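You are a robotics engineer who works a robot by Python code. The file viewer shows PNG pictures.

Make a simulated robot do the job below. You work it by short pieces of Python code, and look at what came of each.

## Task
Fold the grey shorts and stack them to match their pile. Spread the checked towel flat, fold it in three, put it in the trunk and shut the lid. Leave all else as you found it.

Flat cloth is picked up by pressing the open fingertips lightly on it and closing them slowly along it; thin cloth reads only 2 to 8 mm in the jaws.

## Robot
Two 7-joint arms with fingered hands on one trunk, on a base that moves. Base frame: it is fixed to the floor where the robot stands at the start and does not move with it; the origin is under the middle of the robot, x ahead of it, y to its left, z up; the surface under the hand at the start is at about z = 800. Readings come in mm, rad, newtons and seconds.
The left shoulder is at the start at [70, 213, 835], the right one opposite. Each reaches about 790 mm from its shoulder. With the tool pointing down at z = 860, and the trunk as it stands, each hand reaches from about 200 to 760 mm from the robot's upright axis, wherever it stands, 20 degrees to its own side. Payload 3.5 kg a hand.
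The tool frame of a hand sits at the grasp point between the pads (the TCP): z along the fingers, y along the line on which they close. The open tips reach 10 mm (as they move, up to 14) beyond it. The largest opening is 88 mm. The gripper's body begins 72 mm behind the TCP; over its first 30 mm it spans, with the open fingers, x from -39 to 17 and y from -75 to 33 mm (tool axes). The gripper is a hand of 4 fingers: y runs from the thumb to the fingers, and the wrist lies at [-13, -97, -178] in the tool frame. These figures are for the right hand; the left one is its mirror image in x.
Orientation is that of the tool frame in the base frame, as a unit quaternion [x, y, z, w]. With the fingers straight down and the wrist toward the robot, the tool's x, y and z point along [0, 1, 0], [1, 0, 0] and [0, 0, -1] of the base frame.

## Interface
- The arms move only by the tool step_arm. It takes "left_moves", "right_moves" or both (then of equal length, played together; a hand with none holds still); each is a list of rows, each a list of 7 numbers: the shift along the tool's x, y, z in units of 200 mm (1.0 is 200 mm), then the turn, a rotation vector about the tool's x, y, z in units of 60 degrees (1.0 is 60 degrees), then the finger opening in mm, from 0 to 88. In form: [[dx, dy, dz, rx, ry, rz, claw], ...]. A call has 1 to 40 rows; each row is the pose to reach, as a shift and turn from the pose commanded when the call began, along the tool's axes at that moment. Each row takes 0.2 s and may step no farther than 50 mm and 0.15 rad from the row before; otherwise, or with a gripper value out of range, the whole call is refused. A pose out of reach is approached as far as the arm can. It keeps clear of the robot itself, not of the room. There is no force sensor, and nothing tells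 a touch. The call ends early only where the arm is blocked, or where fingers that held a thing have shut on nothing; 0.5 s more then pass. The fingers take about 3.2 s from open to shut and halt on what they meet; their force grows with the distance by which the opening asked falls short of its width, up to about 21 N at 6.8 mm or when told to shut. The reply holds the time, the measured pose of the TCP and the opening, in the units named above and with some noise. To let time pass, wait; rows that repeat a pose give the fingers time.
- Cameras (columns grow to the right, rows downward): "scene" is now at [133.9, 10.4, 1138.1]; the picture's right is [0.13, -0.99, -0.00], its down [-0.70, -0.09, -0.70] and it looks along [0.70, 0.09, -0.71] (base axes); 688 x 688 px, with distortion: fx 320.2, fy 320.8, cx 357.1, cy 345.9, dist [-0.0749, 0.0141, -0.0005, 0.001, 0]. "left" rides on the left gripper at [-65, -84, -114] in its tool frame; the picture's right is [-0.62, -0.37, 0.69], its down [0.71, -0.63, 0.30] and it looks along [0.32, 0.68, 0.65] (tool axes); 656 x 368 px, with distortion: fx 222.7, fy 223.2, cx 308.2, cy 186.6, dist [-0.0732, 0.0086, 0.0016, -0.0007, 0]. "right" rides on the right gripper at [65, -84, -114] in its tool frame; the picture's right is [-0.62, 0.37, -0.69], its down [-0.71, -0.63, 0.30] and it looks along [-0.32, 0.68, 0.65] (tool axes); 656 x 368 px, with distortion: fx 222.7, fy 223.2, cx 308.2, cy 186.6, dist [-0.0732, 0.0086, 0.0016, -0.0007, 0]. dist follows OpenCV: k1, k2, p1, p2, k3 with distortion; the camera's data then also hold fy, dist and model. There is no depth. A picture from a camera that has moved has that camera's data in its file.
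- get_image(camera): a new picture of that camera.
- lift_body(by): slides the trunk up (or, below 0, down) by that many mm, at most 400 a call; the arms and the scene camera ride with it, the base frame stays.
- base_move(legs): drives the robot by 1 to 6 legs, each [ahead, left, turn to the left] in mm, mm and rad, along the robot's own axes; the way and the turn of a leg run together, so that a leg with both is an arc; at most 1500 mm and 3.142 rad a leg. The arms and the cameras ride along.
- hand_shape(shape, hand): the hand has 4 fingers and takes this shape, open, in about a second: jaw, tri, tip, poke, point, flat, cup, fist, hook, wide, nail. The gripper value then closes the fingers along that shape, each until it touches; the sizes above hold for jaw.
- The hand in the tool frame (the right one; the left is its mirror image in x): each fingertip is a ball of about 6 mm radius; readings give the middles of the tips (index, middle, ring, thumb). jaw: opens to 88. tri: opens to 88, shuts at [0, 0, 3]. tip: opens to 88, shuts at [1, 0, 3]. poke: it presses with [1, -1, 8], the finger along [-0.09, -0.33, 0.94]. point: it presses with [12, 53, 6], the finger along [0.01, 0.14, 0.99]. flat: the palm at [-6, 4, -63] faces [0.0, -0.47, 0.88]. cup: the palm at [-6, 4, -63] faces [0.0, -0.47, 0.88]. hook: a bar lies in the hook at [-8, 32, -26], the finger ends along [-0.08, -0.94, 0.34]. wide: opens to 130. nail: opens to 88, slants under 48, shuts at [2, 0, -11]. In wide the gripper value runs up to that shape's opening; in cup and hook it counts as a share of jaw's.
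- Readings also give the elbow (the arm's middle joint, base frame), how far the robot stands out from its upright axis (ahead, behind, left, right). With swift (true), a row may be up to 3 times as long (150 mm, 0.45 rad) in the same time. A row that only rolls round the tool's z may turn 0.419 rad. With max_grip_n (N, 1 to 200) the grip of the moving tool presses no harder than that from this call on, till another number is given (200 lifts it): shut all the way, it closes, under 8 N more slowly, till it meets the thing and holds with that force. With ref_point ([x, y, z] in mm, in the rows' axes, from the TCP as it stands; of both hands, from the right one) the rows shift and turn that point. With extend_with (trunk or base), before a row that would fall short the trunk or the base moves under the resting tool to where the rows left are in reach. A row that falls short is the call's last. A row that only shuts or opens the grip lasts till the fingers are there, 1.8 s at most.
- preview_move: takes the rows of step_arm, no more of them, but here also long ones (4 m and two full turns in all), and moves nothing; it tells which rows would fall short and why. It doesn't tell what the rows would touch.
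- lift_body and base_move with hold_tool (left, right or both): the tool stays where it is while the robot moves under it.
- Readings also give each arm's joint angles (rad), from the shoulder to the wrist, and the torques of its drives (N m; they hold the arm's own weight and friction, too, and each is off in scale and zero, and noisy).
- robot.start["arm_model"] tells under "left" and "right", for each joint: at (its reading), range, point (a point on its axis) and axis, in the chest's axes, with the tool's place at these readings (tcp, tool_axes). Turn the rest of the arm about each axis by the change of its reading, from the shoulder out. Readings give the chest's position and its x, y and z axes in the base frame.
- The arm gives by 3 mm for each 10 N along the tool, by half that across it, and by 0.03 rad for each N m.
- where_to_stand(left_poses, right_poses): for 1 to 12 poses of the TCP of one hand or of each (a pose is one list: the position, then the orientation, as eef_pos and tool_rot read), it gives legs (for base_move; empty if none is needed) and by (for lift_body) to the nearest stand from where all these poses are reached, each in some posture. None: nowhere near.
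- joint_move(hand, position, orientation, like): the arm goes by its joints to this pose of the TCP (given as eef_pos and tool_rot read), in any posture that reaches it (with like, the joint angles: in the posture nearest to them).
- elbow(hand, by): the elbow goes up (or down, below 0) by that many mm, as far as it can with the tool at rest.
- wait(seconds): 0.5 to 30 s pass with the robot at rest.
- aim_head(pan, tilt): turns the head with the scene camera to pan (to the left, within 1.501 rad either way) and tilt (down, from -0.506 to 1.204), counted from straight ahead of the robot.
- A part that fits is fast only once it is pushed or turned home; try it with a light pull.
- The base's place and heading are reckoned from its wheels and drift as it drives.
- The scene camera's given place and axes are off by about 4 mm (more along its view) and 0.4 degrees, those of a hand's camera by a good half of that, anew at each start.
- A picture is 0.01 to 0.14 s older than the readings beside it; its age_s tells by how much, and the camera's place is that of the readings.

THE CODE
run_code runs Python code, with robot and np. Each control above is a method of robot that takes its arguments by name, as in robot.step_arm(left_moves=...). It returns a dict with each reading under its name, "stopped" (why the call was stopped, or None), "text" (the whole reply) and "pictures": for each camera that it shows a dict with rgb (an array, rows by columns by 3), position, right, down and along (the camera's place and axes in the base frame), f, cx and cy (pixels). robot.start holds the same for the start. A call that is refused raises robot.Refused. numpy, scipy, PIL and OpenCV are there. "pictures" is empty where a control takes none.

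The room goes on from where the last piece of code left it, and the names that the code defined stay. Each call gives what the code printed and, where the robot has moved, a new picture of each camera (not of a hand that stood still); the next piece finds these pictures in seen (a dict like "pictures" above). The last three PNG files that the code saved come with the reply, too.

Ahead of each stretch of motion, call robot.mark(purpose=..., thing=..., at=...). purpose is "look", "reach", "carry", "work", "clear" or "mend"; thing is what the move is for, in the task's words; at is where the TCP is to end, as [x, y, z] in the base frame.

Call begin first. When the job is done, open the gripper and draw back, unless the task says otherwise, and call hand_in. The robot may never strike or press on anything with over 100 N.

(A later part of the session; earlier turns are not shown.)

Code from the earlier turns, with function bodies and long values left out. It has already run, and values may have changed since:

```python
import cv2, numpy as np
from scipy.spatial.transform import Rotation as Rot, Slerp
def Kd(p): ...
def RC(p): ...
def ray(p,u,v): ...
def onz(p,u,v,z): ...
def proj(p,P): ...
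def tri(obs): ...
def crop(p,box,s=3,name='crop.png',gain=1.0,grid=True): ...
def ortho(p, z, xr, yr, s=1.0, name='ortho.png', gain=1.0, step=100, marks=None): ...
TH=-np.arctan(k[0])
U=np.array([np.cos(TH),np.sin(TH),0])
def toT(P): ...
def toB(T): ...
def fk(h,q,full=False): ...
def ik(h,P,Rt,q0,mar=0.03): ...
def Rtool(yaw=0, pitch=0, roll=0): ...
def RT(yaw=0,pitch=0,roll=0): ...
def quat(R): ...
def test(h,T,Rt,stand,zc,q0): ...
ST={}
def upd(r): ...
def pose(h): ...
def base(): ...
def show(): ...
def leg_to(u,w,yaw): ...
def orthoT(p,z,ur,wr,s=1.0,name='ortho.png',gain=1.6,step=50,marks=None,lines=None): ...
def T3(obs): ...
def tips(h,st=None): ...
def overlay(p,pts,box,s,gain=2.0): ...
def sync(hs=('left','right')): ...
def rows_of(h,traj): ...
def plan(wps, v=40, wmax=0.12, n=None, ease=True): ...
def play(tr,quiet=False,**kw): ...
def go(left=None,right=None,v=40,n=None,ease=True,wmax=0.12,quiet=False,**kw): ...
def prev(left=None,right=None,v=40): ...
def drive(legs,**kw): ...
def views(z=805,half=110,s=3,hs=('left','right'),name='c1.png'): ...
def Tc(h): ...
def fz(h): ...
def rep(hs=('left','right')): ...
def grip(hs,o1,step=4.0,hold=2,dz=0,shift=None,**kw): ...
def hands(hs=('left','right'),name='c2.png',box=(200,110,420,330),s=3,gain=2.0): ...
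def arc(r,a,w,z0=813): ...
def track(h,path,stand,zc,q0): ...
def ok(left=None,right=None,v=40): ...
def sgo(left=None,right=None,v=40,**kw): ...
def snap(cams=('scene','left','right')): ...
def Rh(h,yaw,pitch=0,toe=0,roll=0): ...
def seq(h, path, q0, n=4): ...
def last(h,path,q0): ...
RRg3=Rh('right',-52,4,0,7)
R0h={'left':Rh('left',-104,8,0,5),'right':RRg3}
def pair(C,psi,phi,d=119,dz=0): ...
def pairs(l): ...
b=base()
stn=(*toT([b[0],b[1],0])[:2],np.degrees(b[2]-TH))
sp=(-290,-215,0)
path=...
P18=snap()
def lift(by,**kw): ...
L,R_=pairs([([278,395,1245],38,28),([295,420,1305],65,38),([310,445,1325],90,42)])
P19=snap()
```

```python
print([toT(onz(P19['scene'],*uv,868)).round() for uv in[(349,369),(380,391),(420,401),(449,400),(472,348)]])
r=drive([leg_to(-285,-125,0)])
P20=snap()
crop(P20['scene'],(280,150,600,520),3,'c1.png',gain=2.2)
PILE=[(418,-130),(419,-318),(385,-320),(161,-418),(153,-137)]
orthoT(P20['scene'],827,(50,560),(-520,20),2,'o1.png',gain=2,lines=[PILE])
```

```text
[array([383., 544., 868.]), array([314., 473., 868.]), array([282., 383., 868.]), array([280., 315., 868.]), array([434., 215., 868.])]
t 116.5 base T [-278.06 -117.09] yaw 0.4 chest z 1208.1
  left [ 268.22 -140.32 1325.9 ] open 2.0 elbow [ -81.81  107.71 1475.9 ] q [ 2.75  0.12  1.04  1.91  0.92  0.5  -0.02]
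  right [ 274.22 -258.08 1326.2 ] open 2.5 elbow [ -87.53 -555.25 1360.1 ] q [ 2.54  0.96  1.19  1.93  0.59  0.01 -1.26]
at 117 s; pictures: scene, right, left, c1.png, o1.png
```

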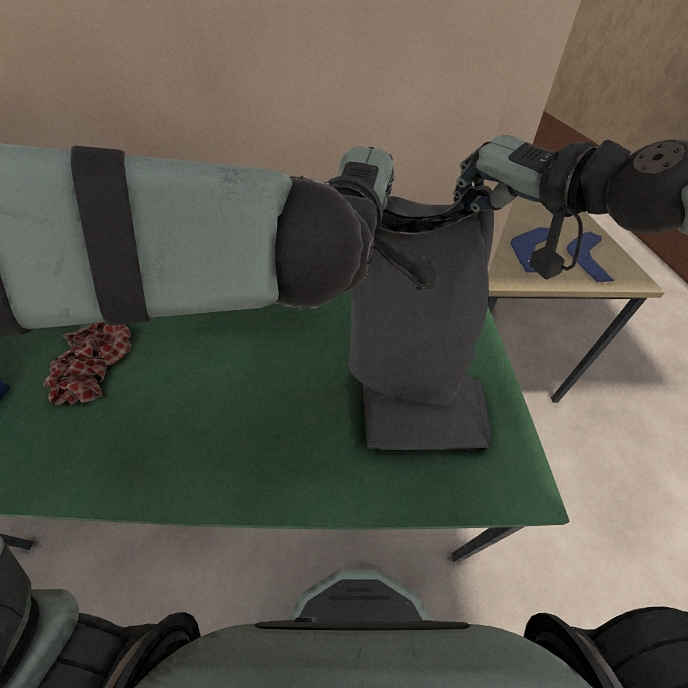

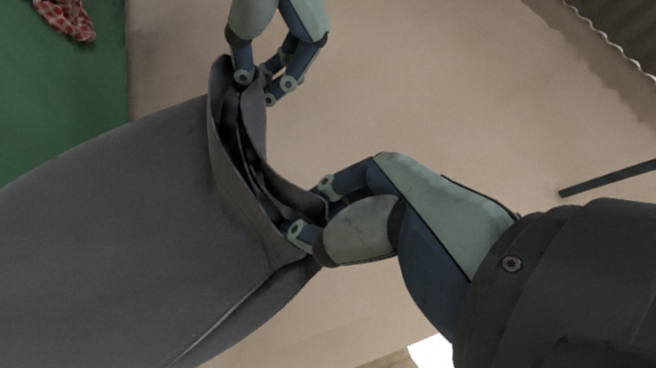

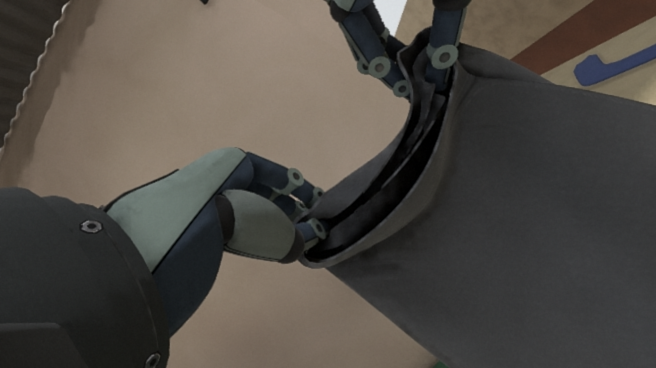

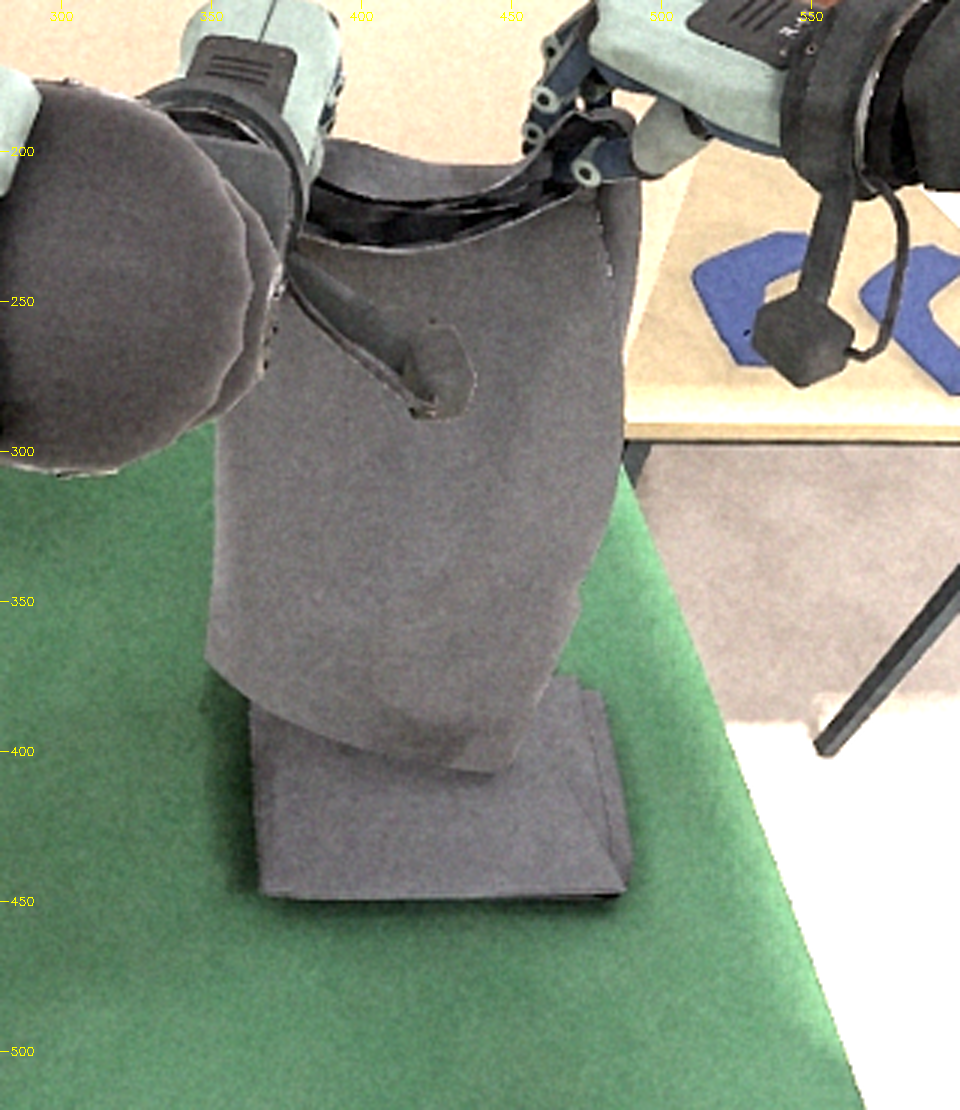

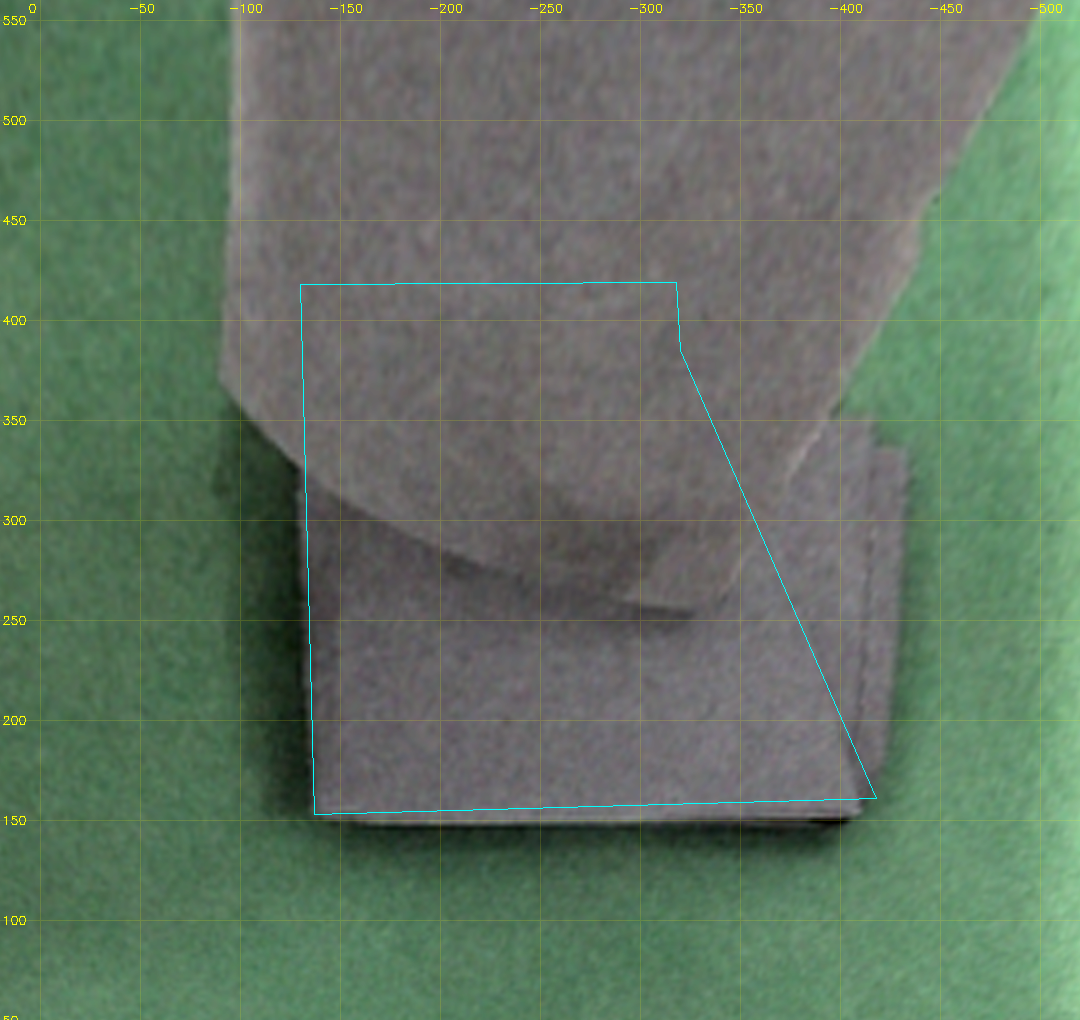

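```python
robot.mark(purpose='carry',thing='grey shorts',at=toB([395,-222,845]).tolist())
L,R_=pairs([([425,-222,1325],98,38,119,-16)])
r=sgo(L,R_,v=20)
P21=snap()
crop(P21['scene'],(300,150,560,480),3.2,'c1.png',gain=2.2)
PILE=[(416,-130),(417,-316),(383,-318),(152,-411),(151,-135)]
orthoT(P21['scene'],868,(150,620),(-520,20),2,'o1.png',gain=2,lines=[PILE])
```

```text
left T [ 417.19 -161.48 1316.2 ] err [ 0.47  1.6  -0.8 ] rot 0.004 open 2.0 elb z 1414.9
right T [ 433.76 -279.6  1333.  ] err [0.48 1.32 0.  ] rot 0.002 open 2.5 elb z 1366.2
at 120 s; pictures: scene, right, left, c1.png, o1.png
```

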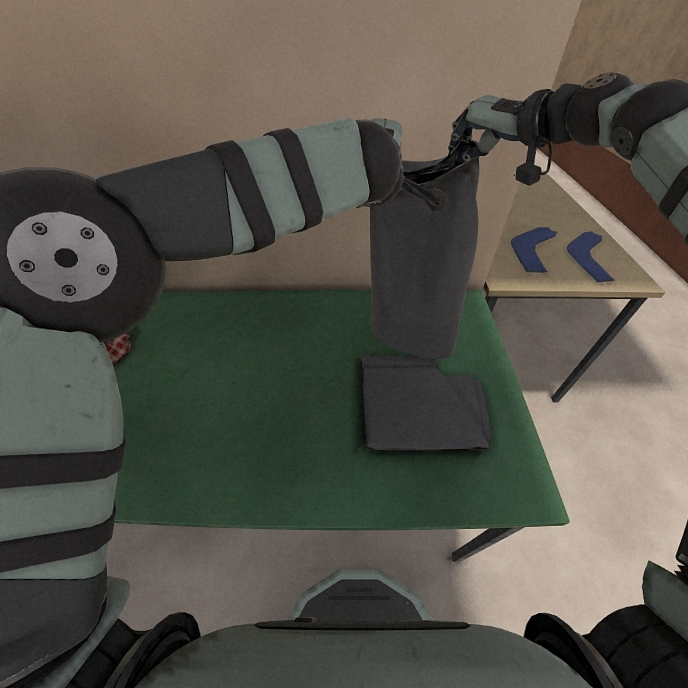

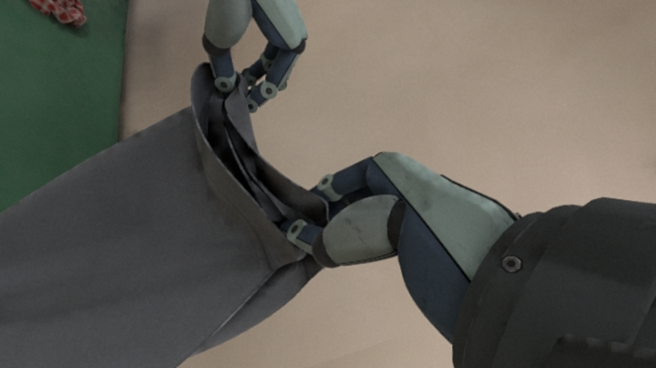

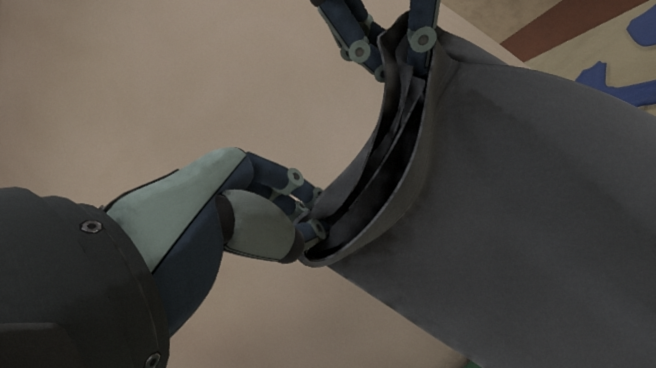

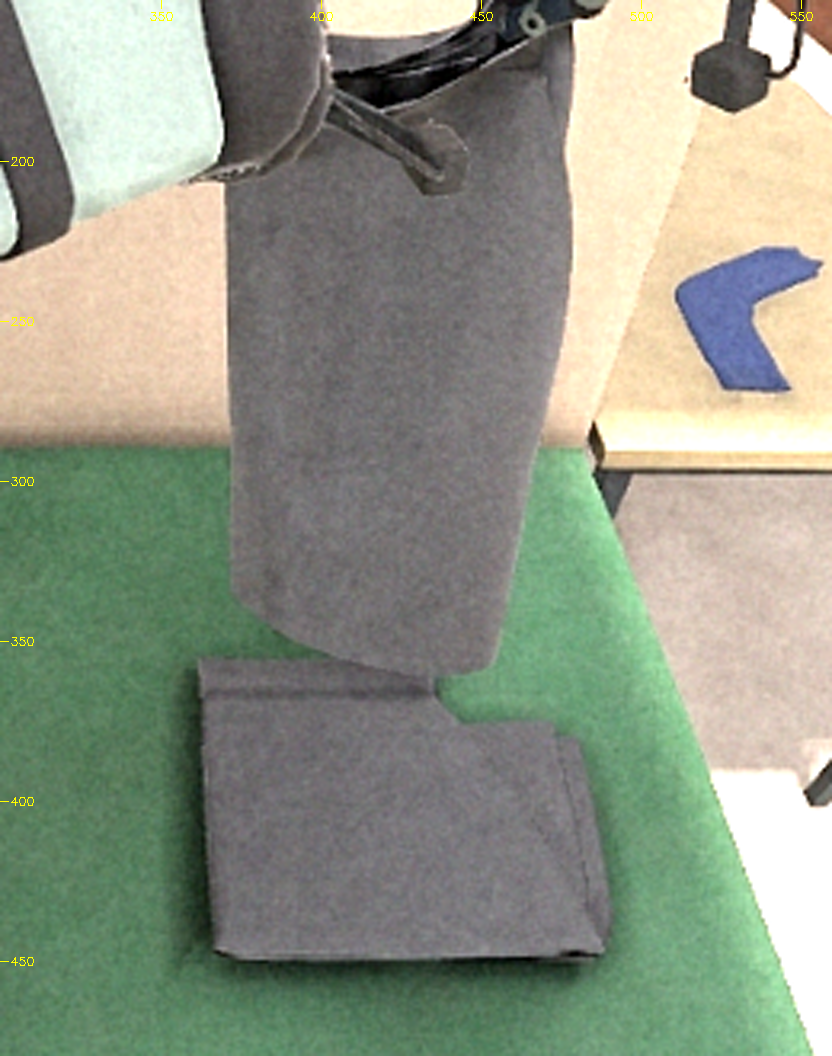

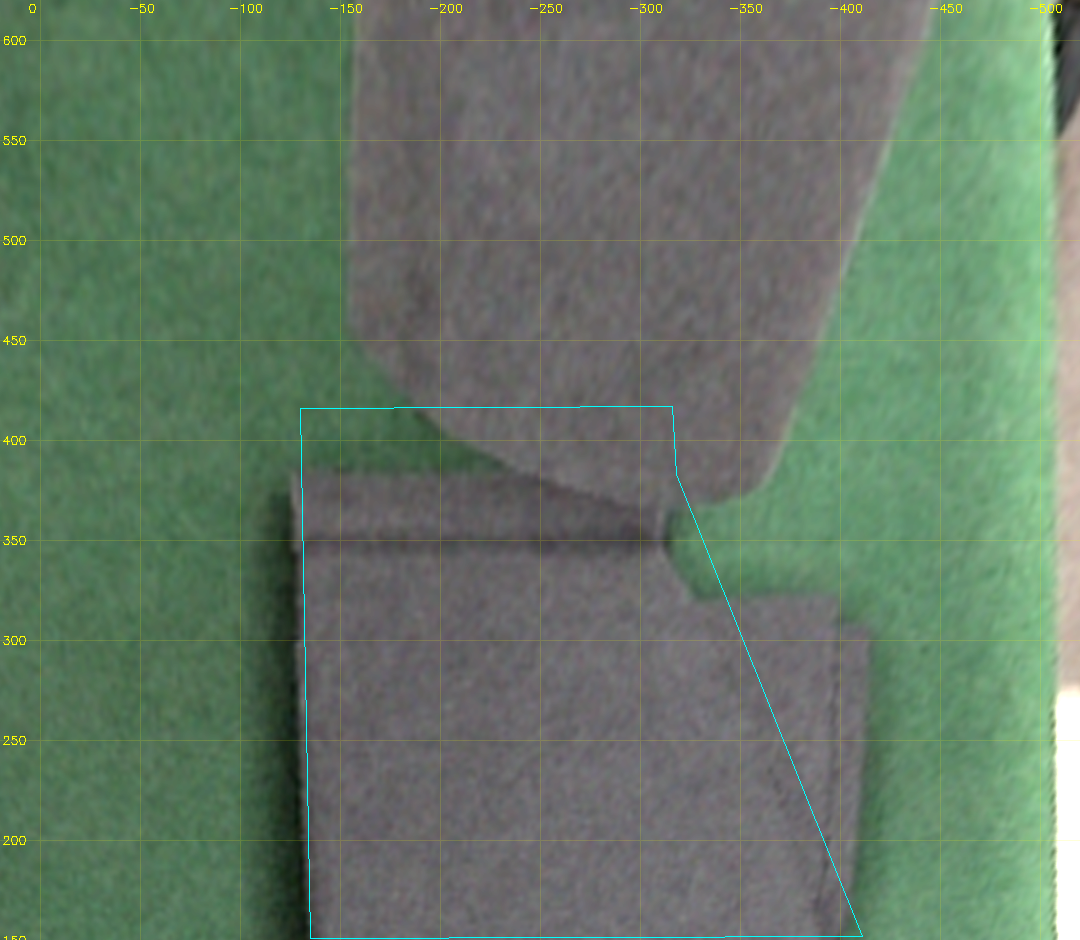

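```python
R0h={'left':Rh('left',-100,8,0,8),'right':Rh('right',-76,6,0,11)}
L,R_=pairs([([432,-226,1318],98,32,126,-14)])
r=sgo(L,R_,v=12,wmax=0.07)
P22=snap()
crop(P22['scene'],(300,120,560,480),3,'c1.png',gain=2.2)
orthoT(P22['scene'],862,(150,620),(-520,20),2,'o1.png',gain=2,lines=[PILE])
```

```text
left T [ 423.85 -162.83 1310.8 ] err [ 0.62  0.78 -0.2 ] rot 0.003 open 2.0 elb z 1405.9
right T [ 440.48 -286.31 1324.5 ] err [-0.29  2.08 -0.5 ] rot 0.005 open 1.4 elb z 1354.9
at 125 s; pictures: scene, right, left, c1.png, o1.png
```

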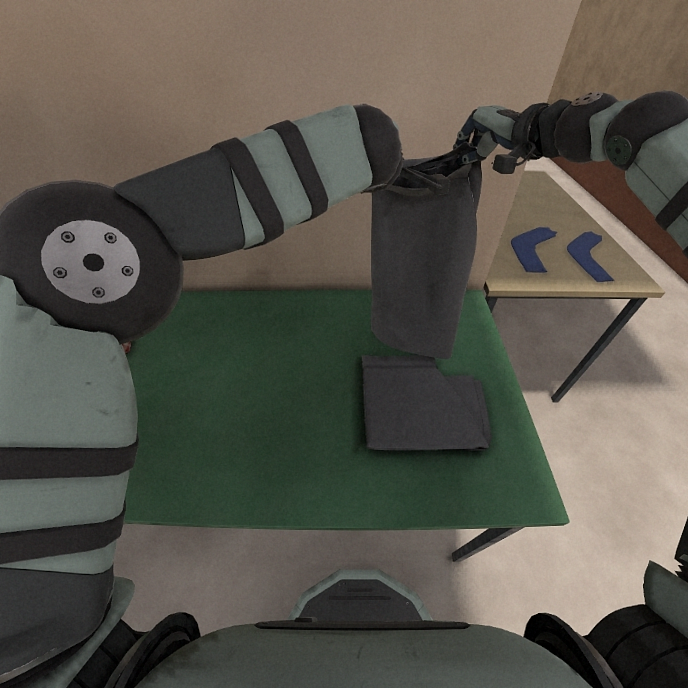

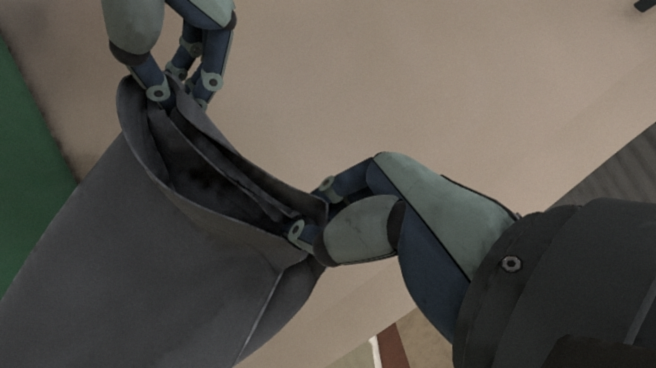

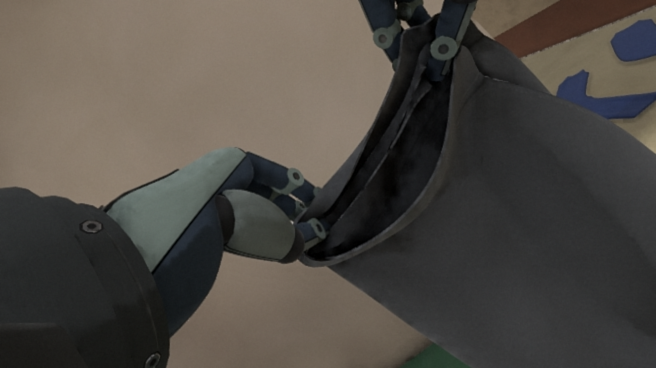

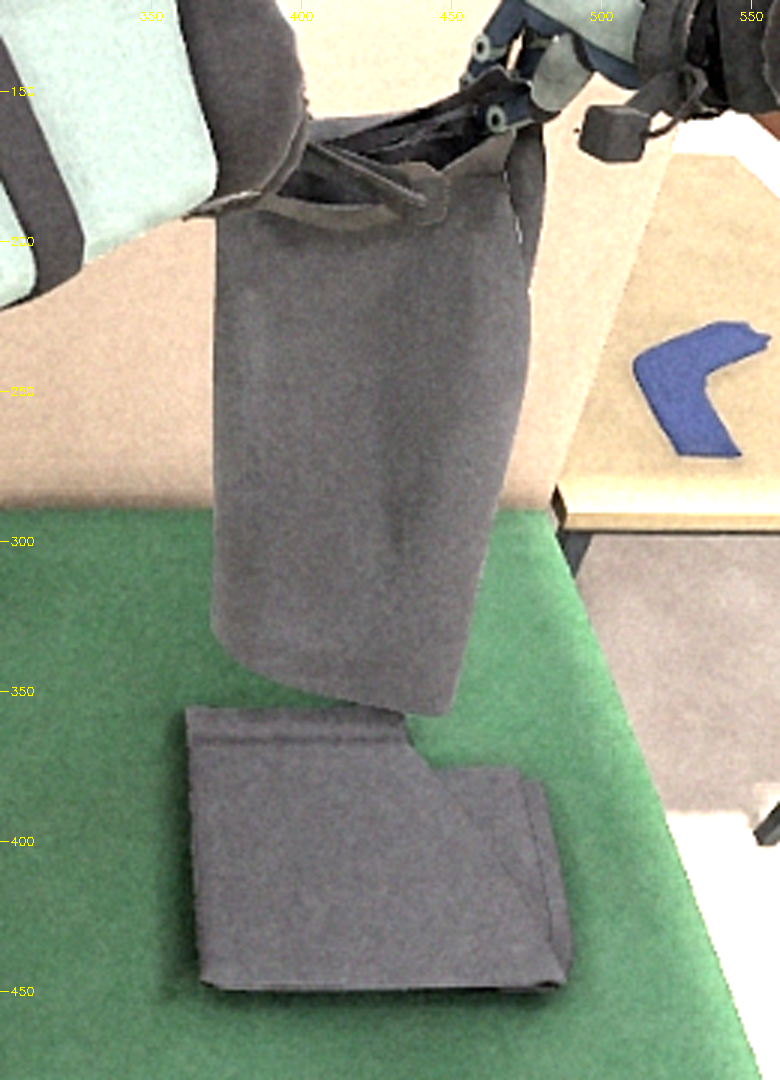

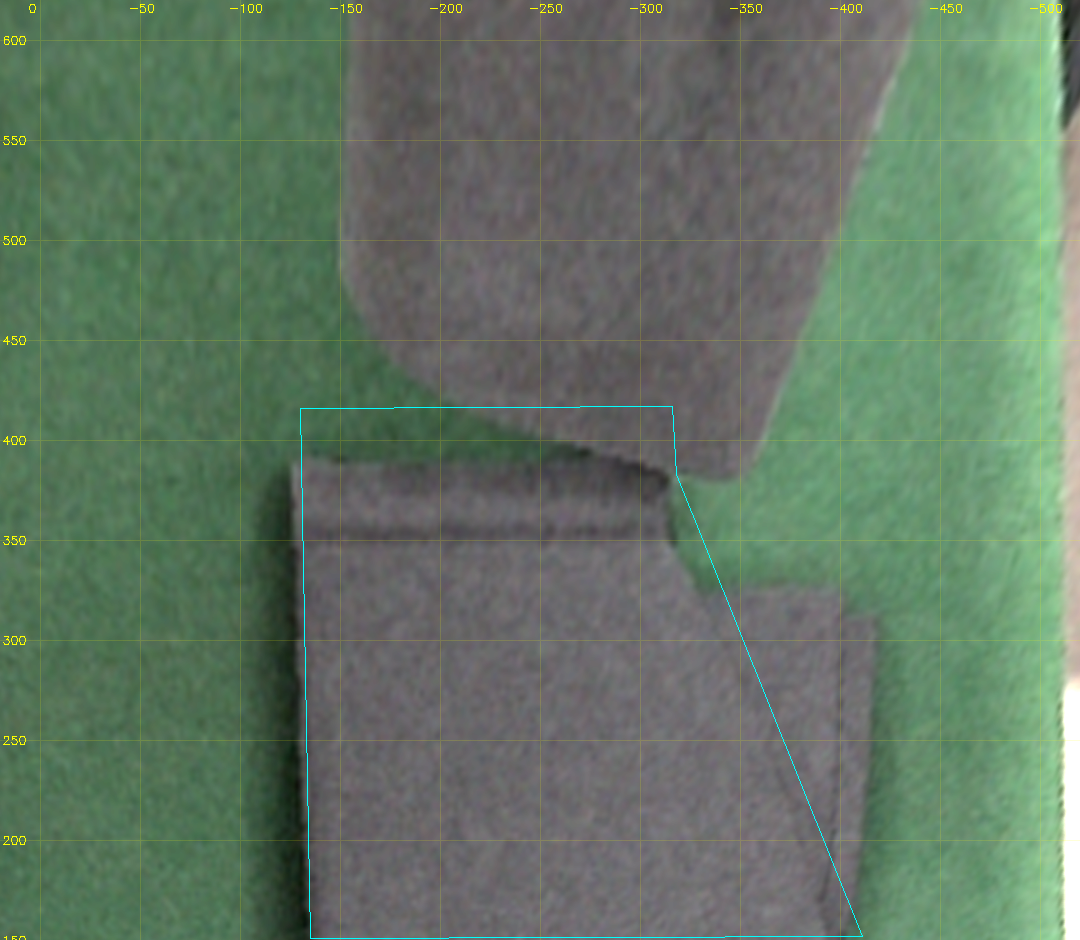

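```python
L,R_=pairs([([420,-228,1288],98,31,124,-13),([372,-229,1258],97,29,124,-12),([305,-230,1208],95,25,124,-10)])
r=sgo(L,R_,v=16,wmax=0.07)
P23=snap()
crop(P23['scene'],(300,170,560,480),3.3,'c1.png',gain=2.2)
orthoT(P23['scene'],832,(100,570),(-520,20),2,'o1.png',gain=2,lines=[PILE])
```

```text
left T [ 300.5  -166.95 1202.7 ] err [ 0.9   1.29 -0.3 ] rot 0.005 open 1.7 elb z 1430.0
right T [ 310.91 -290.72 1213.2 ] err [0.51 1.04 0.2 ] rot 0.006 open 1.4 elb z 1319.9
at 130 s; pictures: scene, right, left, c1.png, o1.png
```

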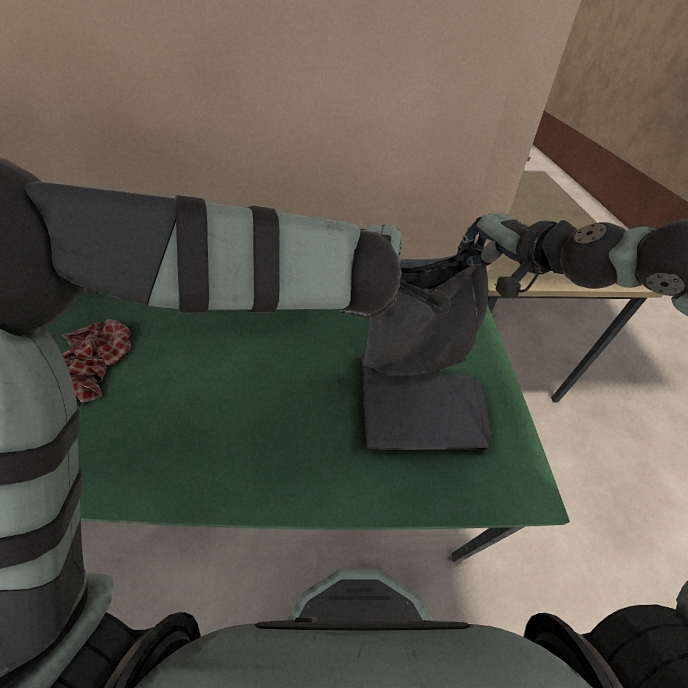

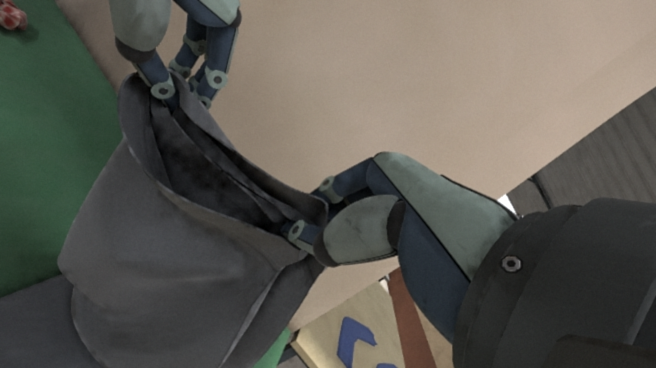

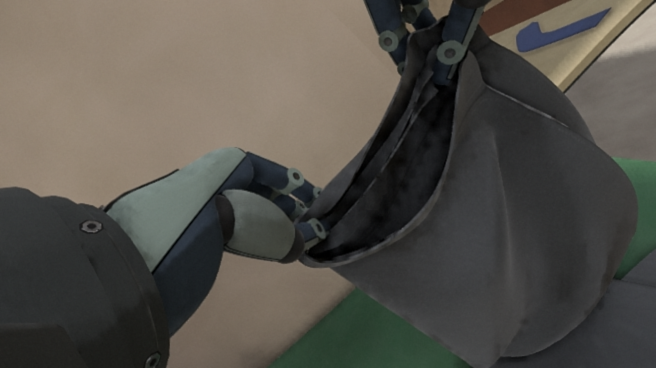

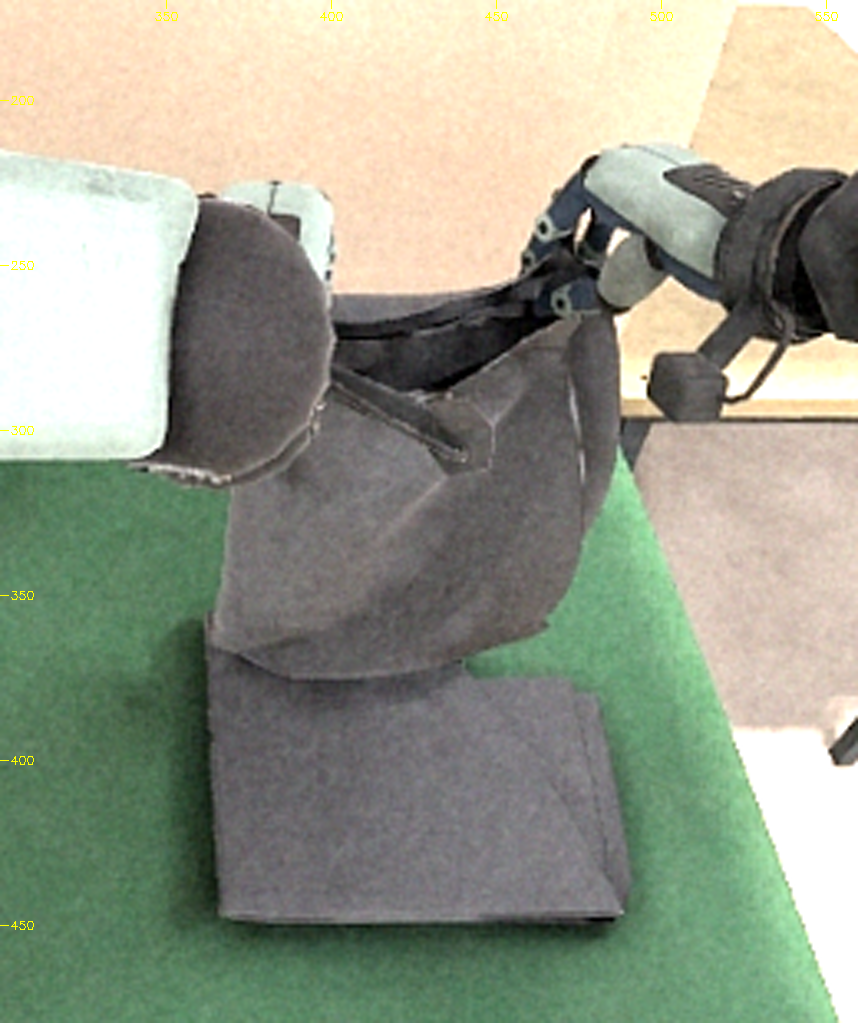

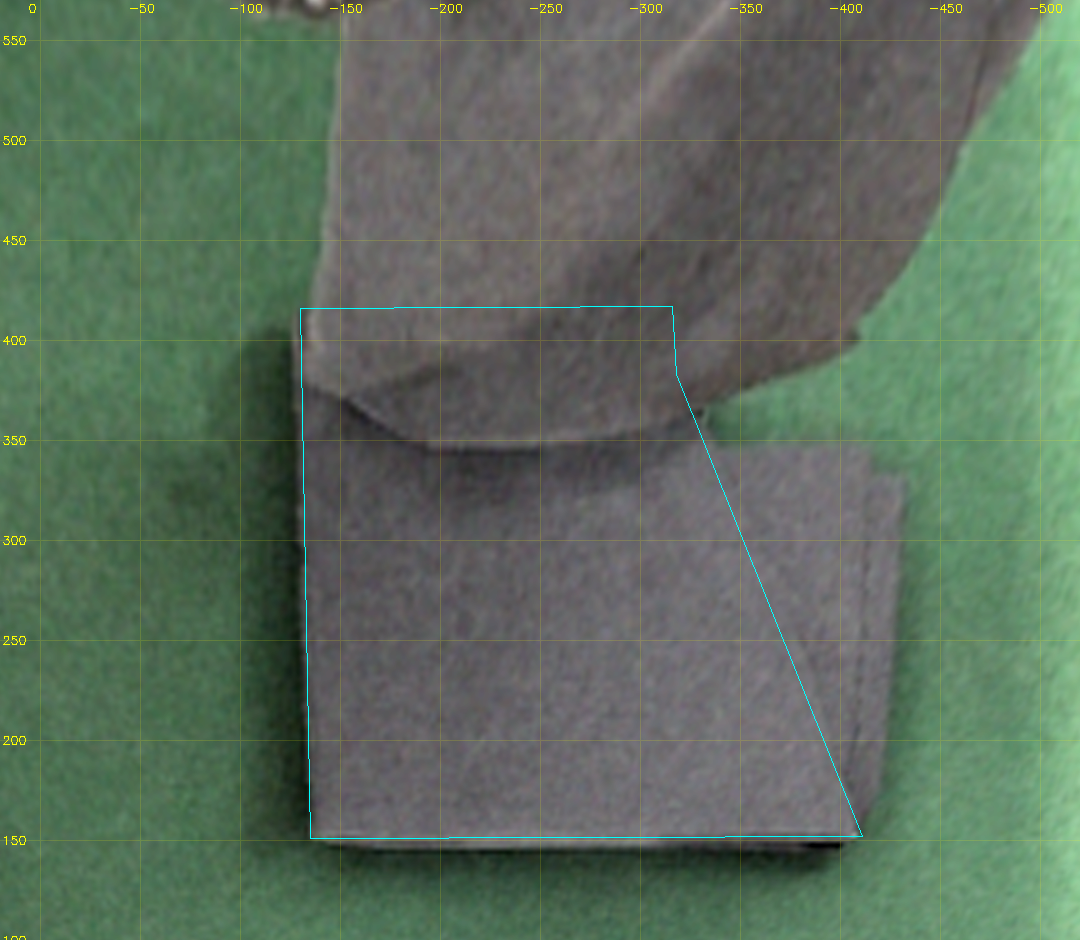

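```python
L,R_=pairs([([240,-229,1165],93,20,124,-7),([178,-228,1118],91,12,124,-4)])
r=sgo(L,R_,v=16,wmax=0.07)
P24=snap()
crop(P24['scene'],(300,250,560,500),4,'c1.png',gain=2.2)
orthoT(P24['scene'],832,(100,570),(-520,20),2,'o1.png',gain=2,lines=[PILE])
```

```text
left T [ 177.77 -164.7  1115.9 ] err [ 0.85  1.31 -0.1 ] rot 0.006 open 1.7 elb z 1435.1
right T [ 179.34 -288.41 1120.5 ] err [0.26 1.59 0.5 ] rot 0.01 open 0.3 elb z 1297.9
at 133 s; pictures: scene, right, left, c1.png, o1.png
```

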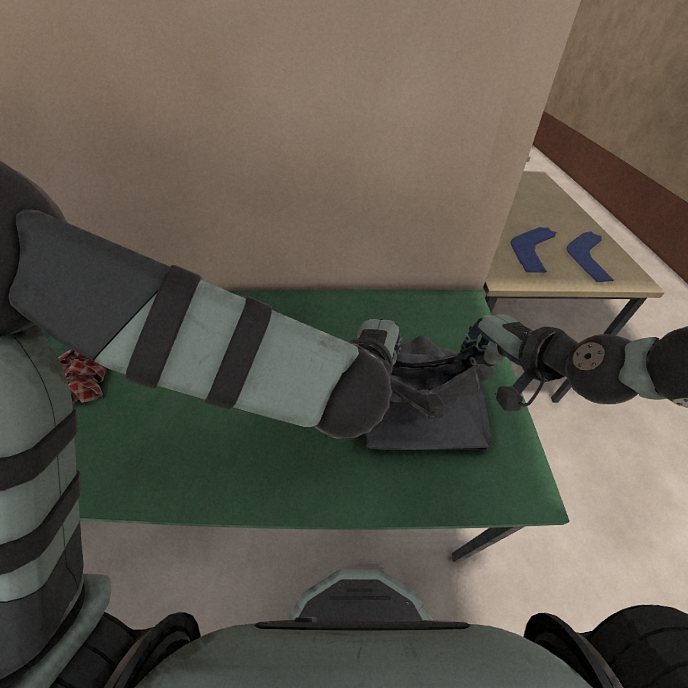

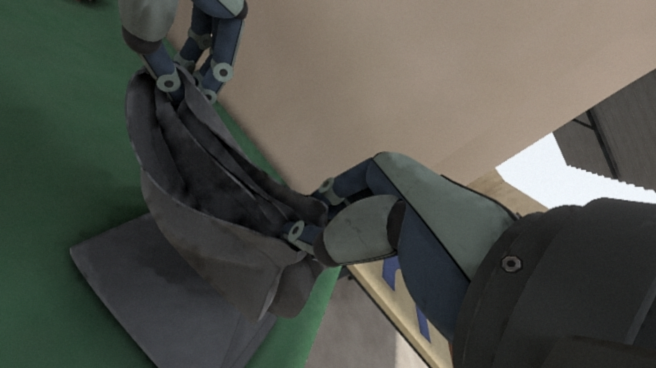

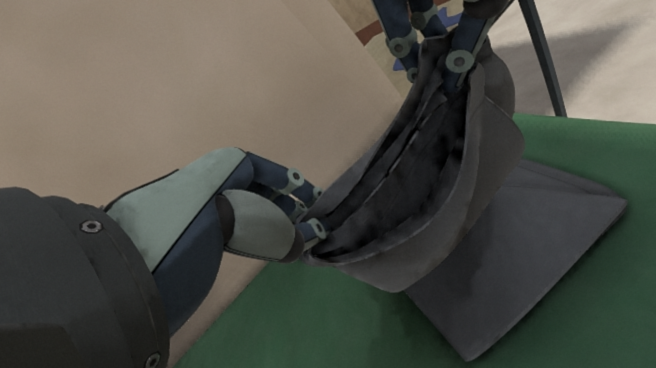

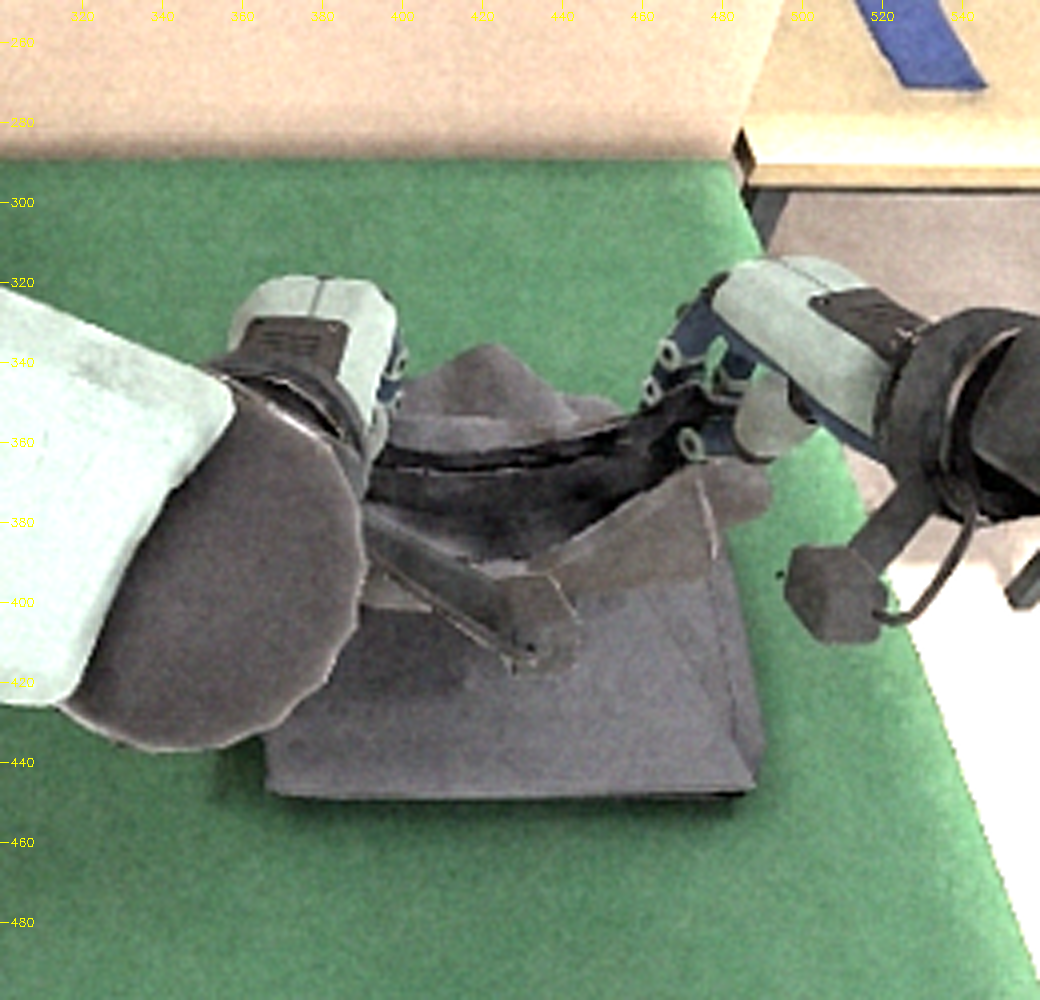

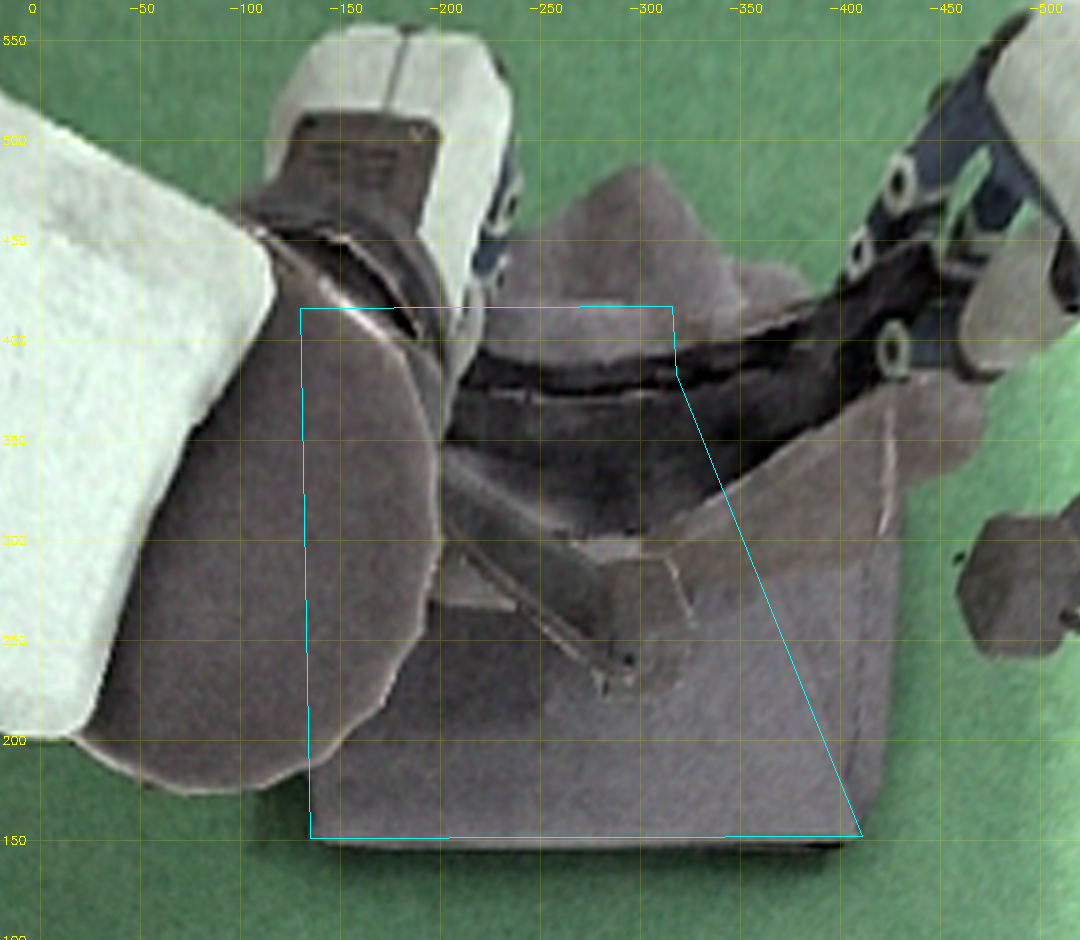

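```python
r=drive([[-50,0,0]])
L,R_=pairs([([122,-228,1030],90,12,122,-2)])
r=sgo(L,R_,v=16,wmax=0.07)
P25=snap()
crop(P25['scene'],(320,280,540,480),5,'c1.png',gain=2.2)
orthoT(P25['scene'],832,(100,570),(-520,20),2,'o1.png',gain=2,lines=[PILE])
```

```text
t 135.2 base T [-330.97 -117.26] yaw 0.1 chest z 1208.0
  left [ 126.38 -164.92 1116.3 ] open 1.7 elbow [ -67.34   76.65 1434.8 ] q [2.48 0.02 1.15 2.18 1.04 0.41 0.45]
  right [ 127.91 -289.61 1121.2 ] open 0.3 elbow [-148.65 -591.1  1300.  ] q [ 2.37  1.17  1.15  2.43  0.92  0.3  -0.57]
left T [ 123.27 -167.65 1028.9 ] err [ 1.27 -0.65 -0.1 ] rot 0.004 open 0.8 elb z 1390.1
right T [ 123.28 -288.2  1030.4 ] err [ 1.28  0.8  -0.6 ] rot 0.007 open 0.3 elb z 1258.0
at 137 s; pictures: scene, right, left, c1.png, o1.png
```

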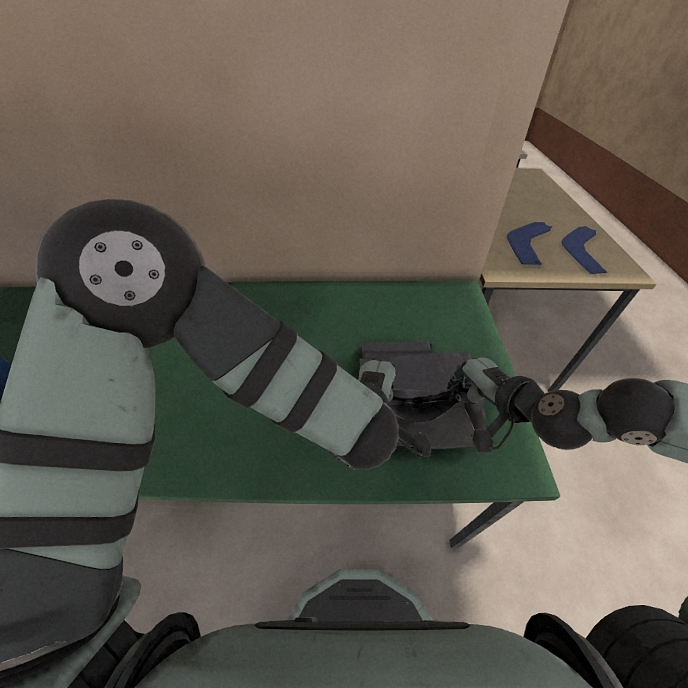

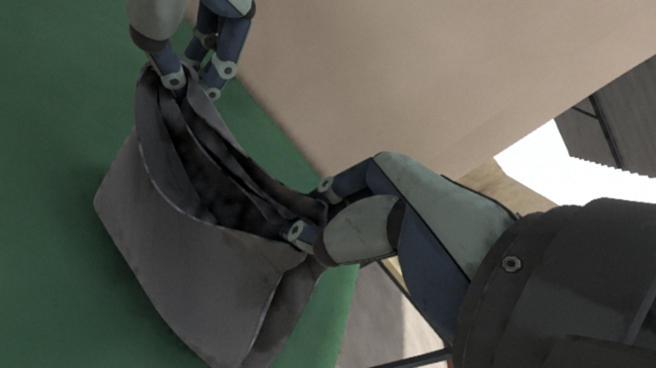

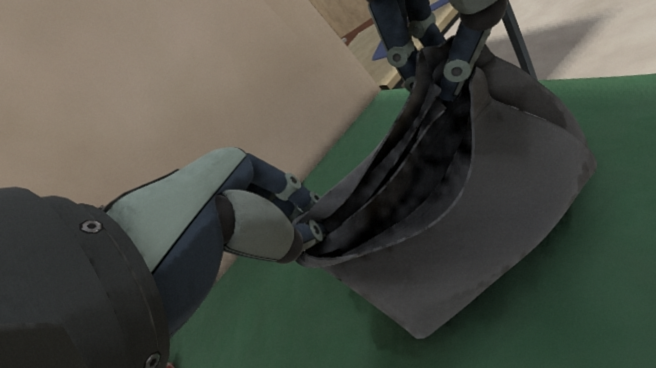

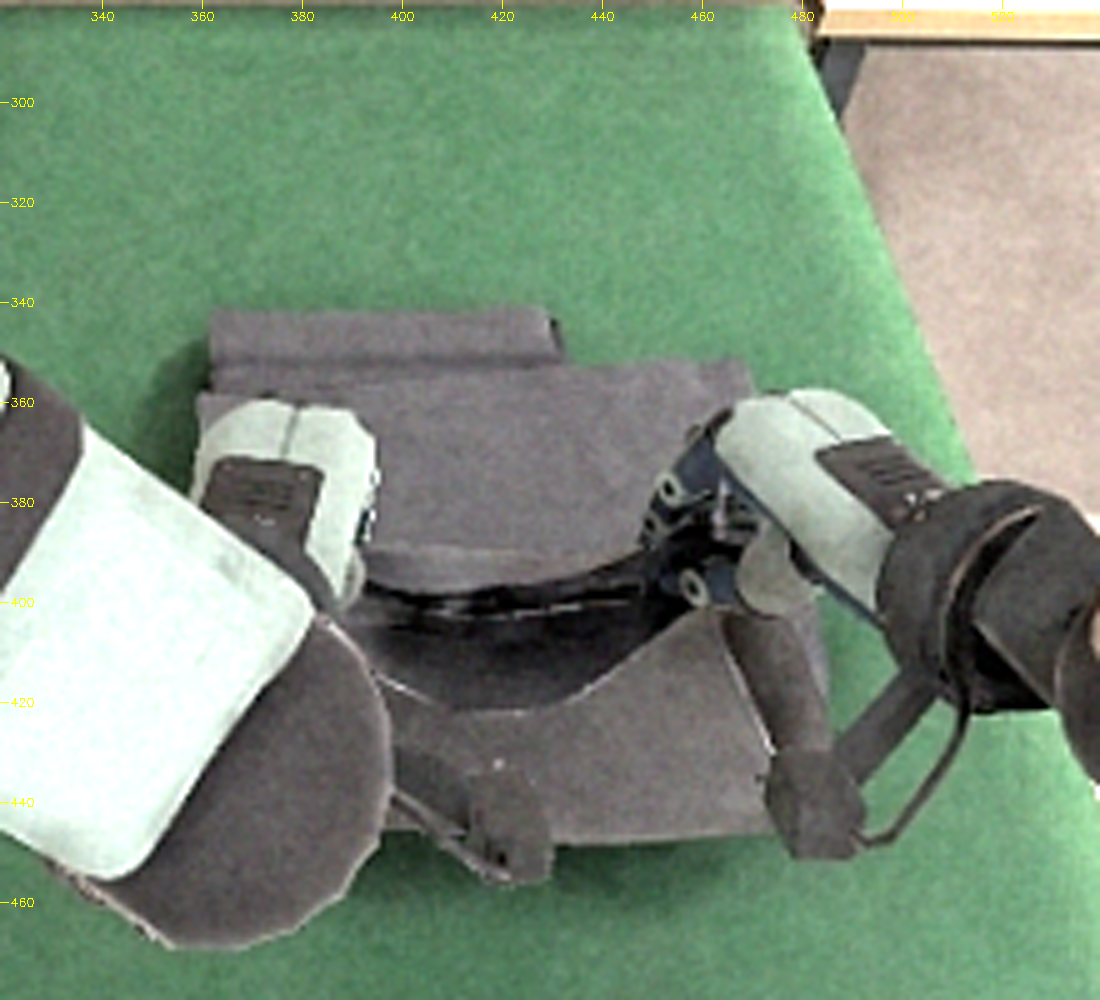

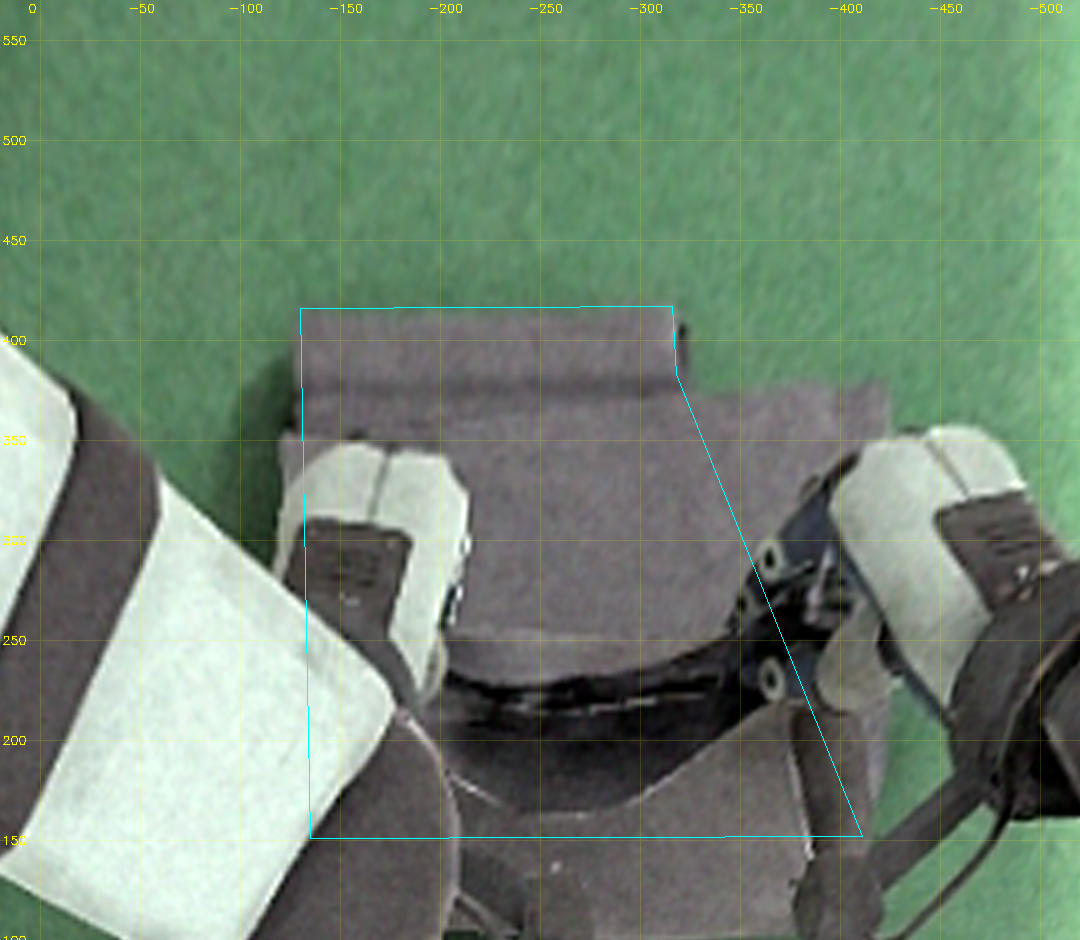

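```python
robot.mark(purpose='work',thing='grey shorts',at=toB([390,-222,852]).tolist())
r=drive([[98,0,0]])
L,R_=pairs([([285,-226,1000],90,0,122,0),([345,-224,935],90,-10,122,0),([372,-223,888],90,-16,122,0)])
r=sgo(L,R_,v=16,wmax=0.07)
P26=snap()
crop(P26['scene'],(320,300,540,500),5,'c1.png',gain=2.2)
orthoT(P26['scene'],842,(80,520),(-520,20),2,'o1.png',gain=2,lines=[PILE])
```

```text
t 139.4 base T [-232.62 -119.53] yaw 0.3 chest z 1208.0
  left [ 220.29 -167.65 1028.4 ] open 0.3 elbow [  64.56   28.69 1390.  ] q [ 2.31 -0.15  1.    2.19  1.04  0.66  0.59]
  right [ 220.44 -287.72 1030.7 ] open 0.3 elbow [ -41.97 -597.62 1257.9 ] q [ 2.11  1.22  1.    2.47  0.64  0.59 -0.82]
left T [ 371.63 -163.38  887.2 ] err [-0.37 -1.38 -0.8 ] rot 0.003 open 0.3 elb z 1246.0
right T [ 372.42 -283.2   887.4 ] err [ 0.42  0.8  -0.6 ] rot 0.003 open 0.0 elb z 1228.0
at 143 s; pictures: scene, right, left, c1.png, o1.png
```

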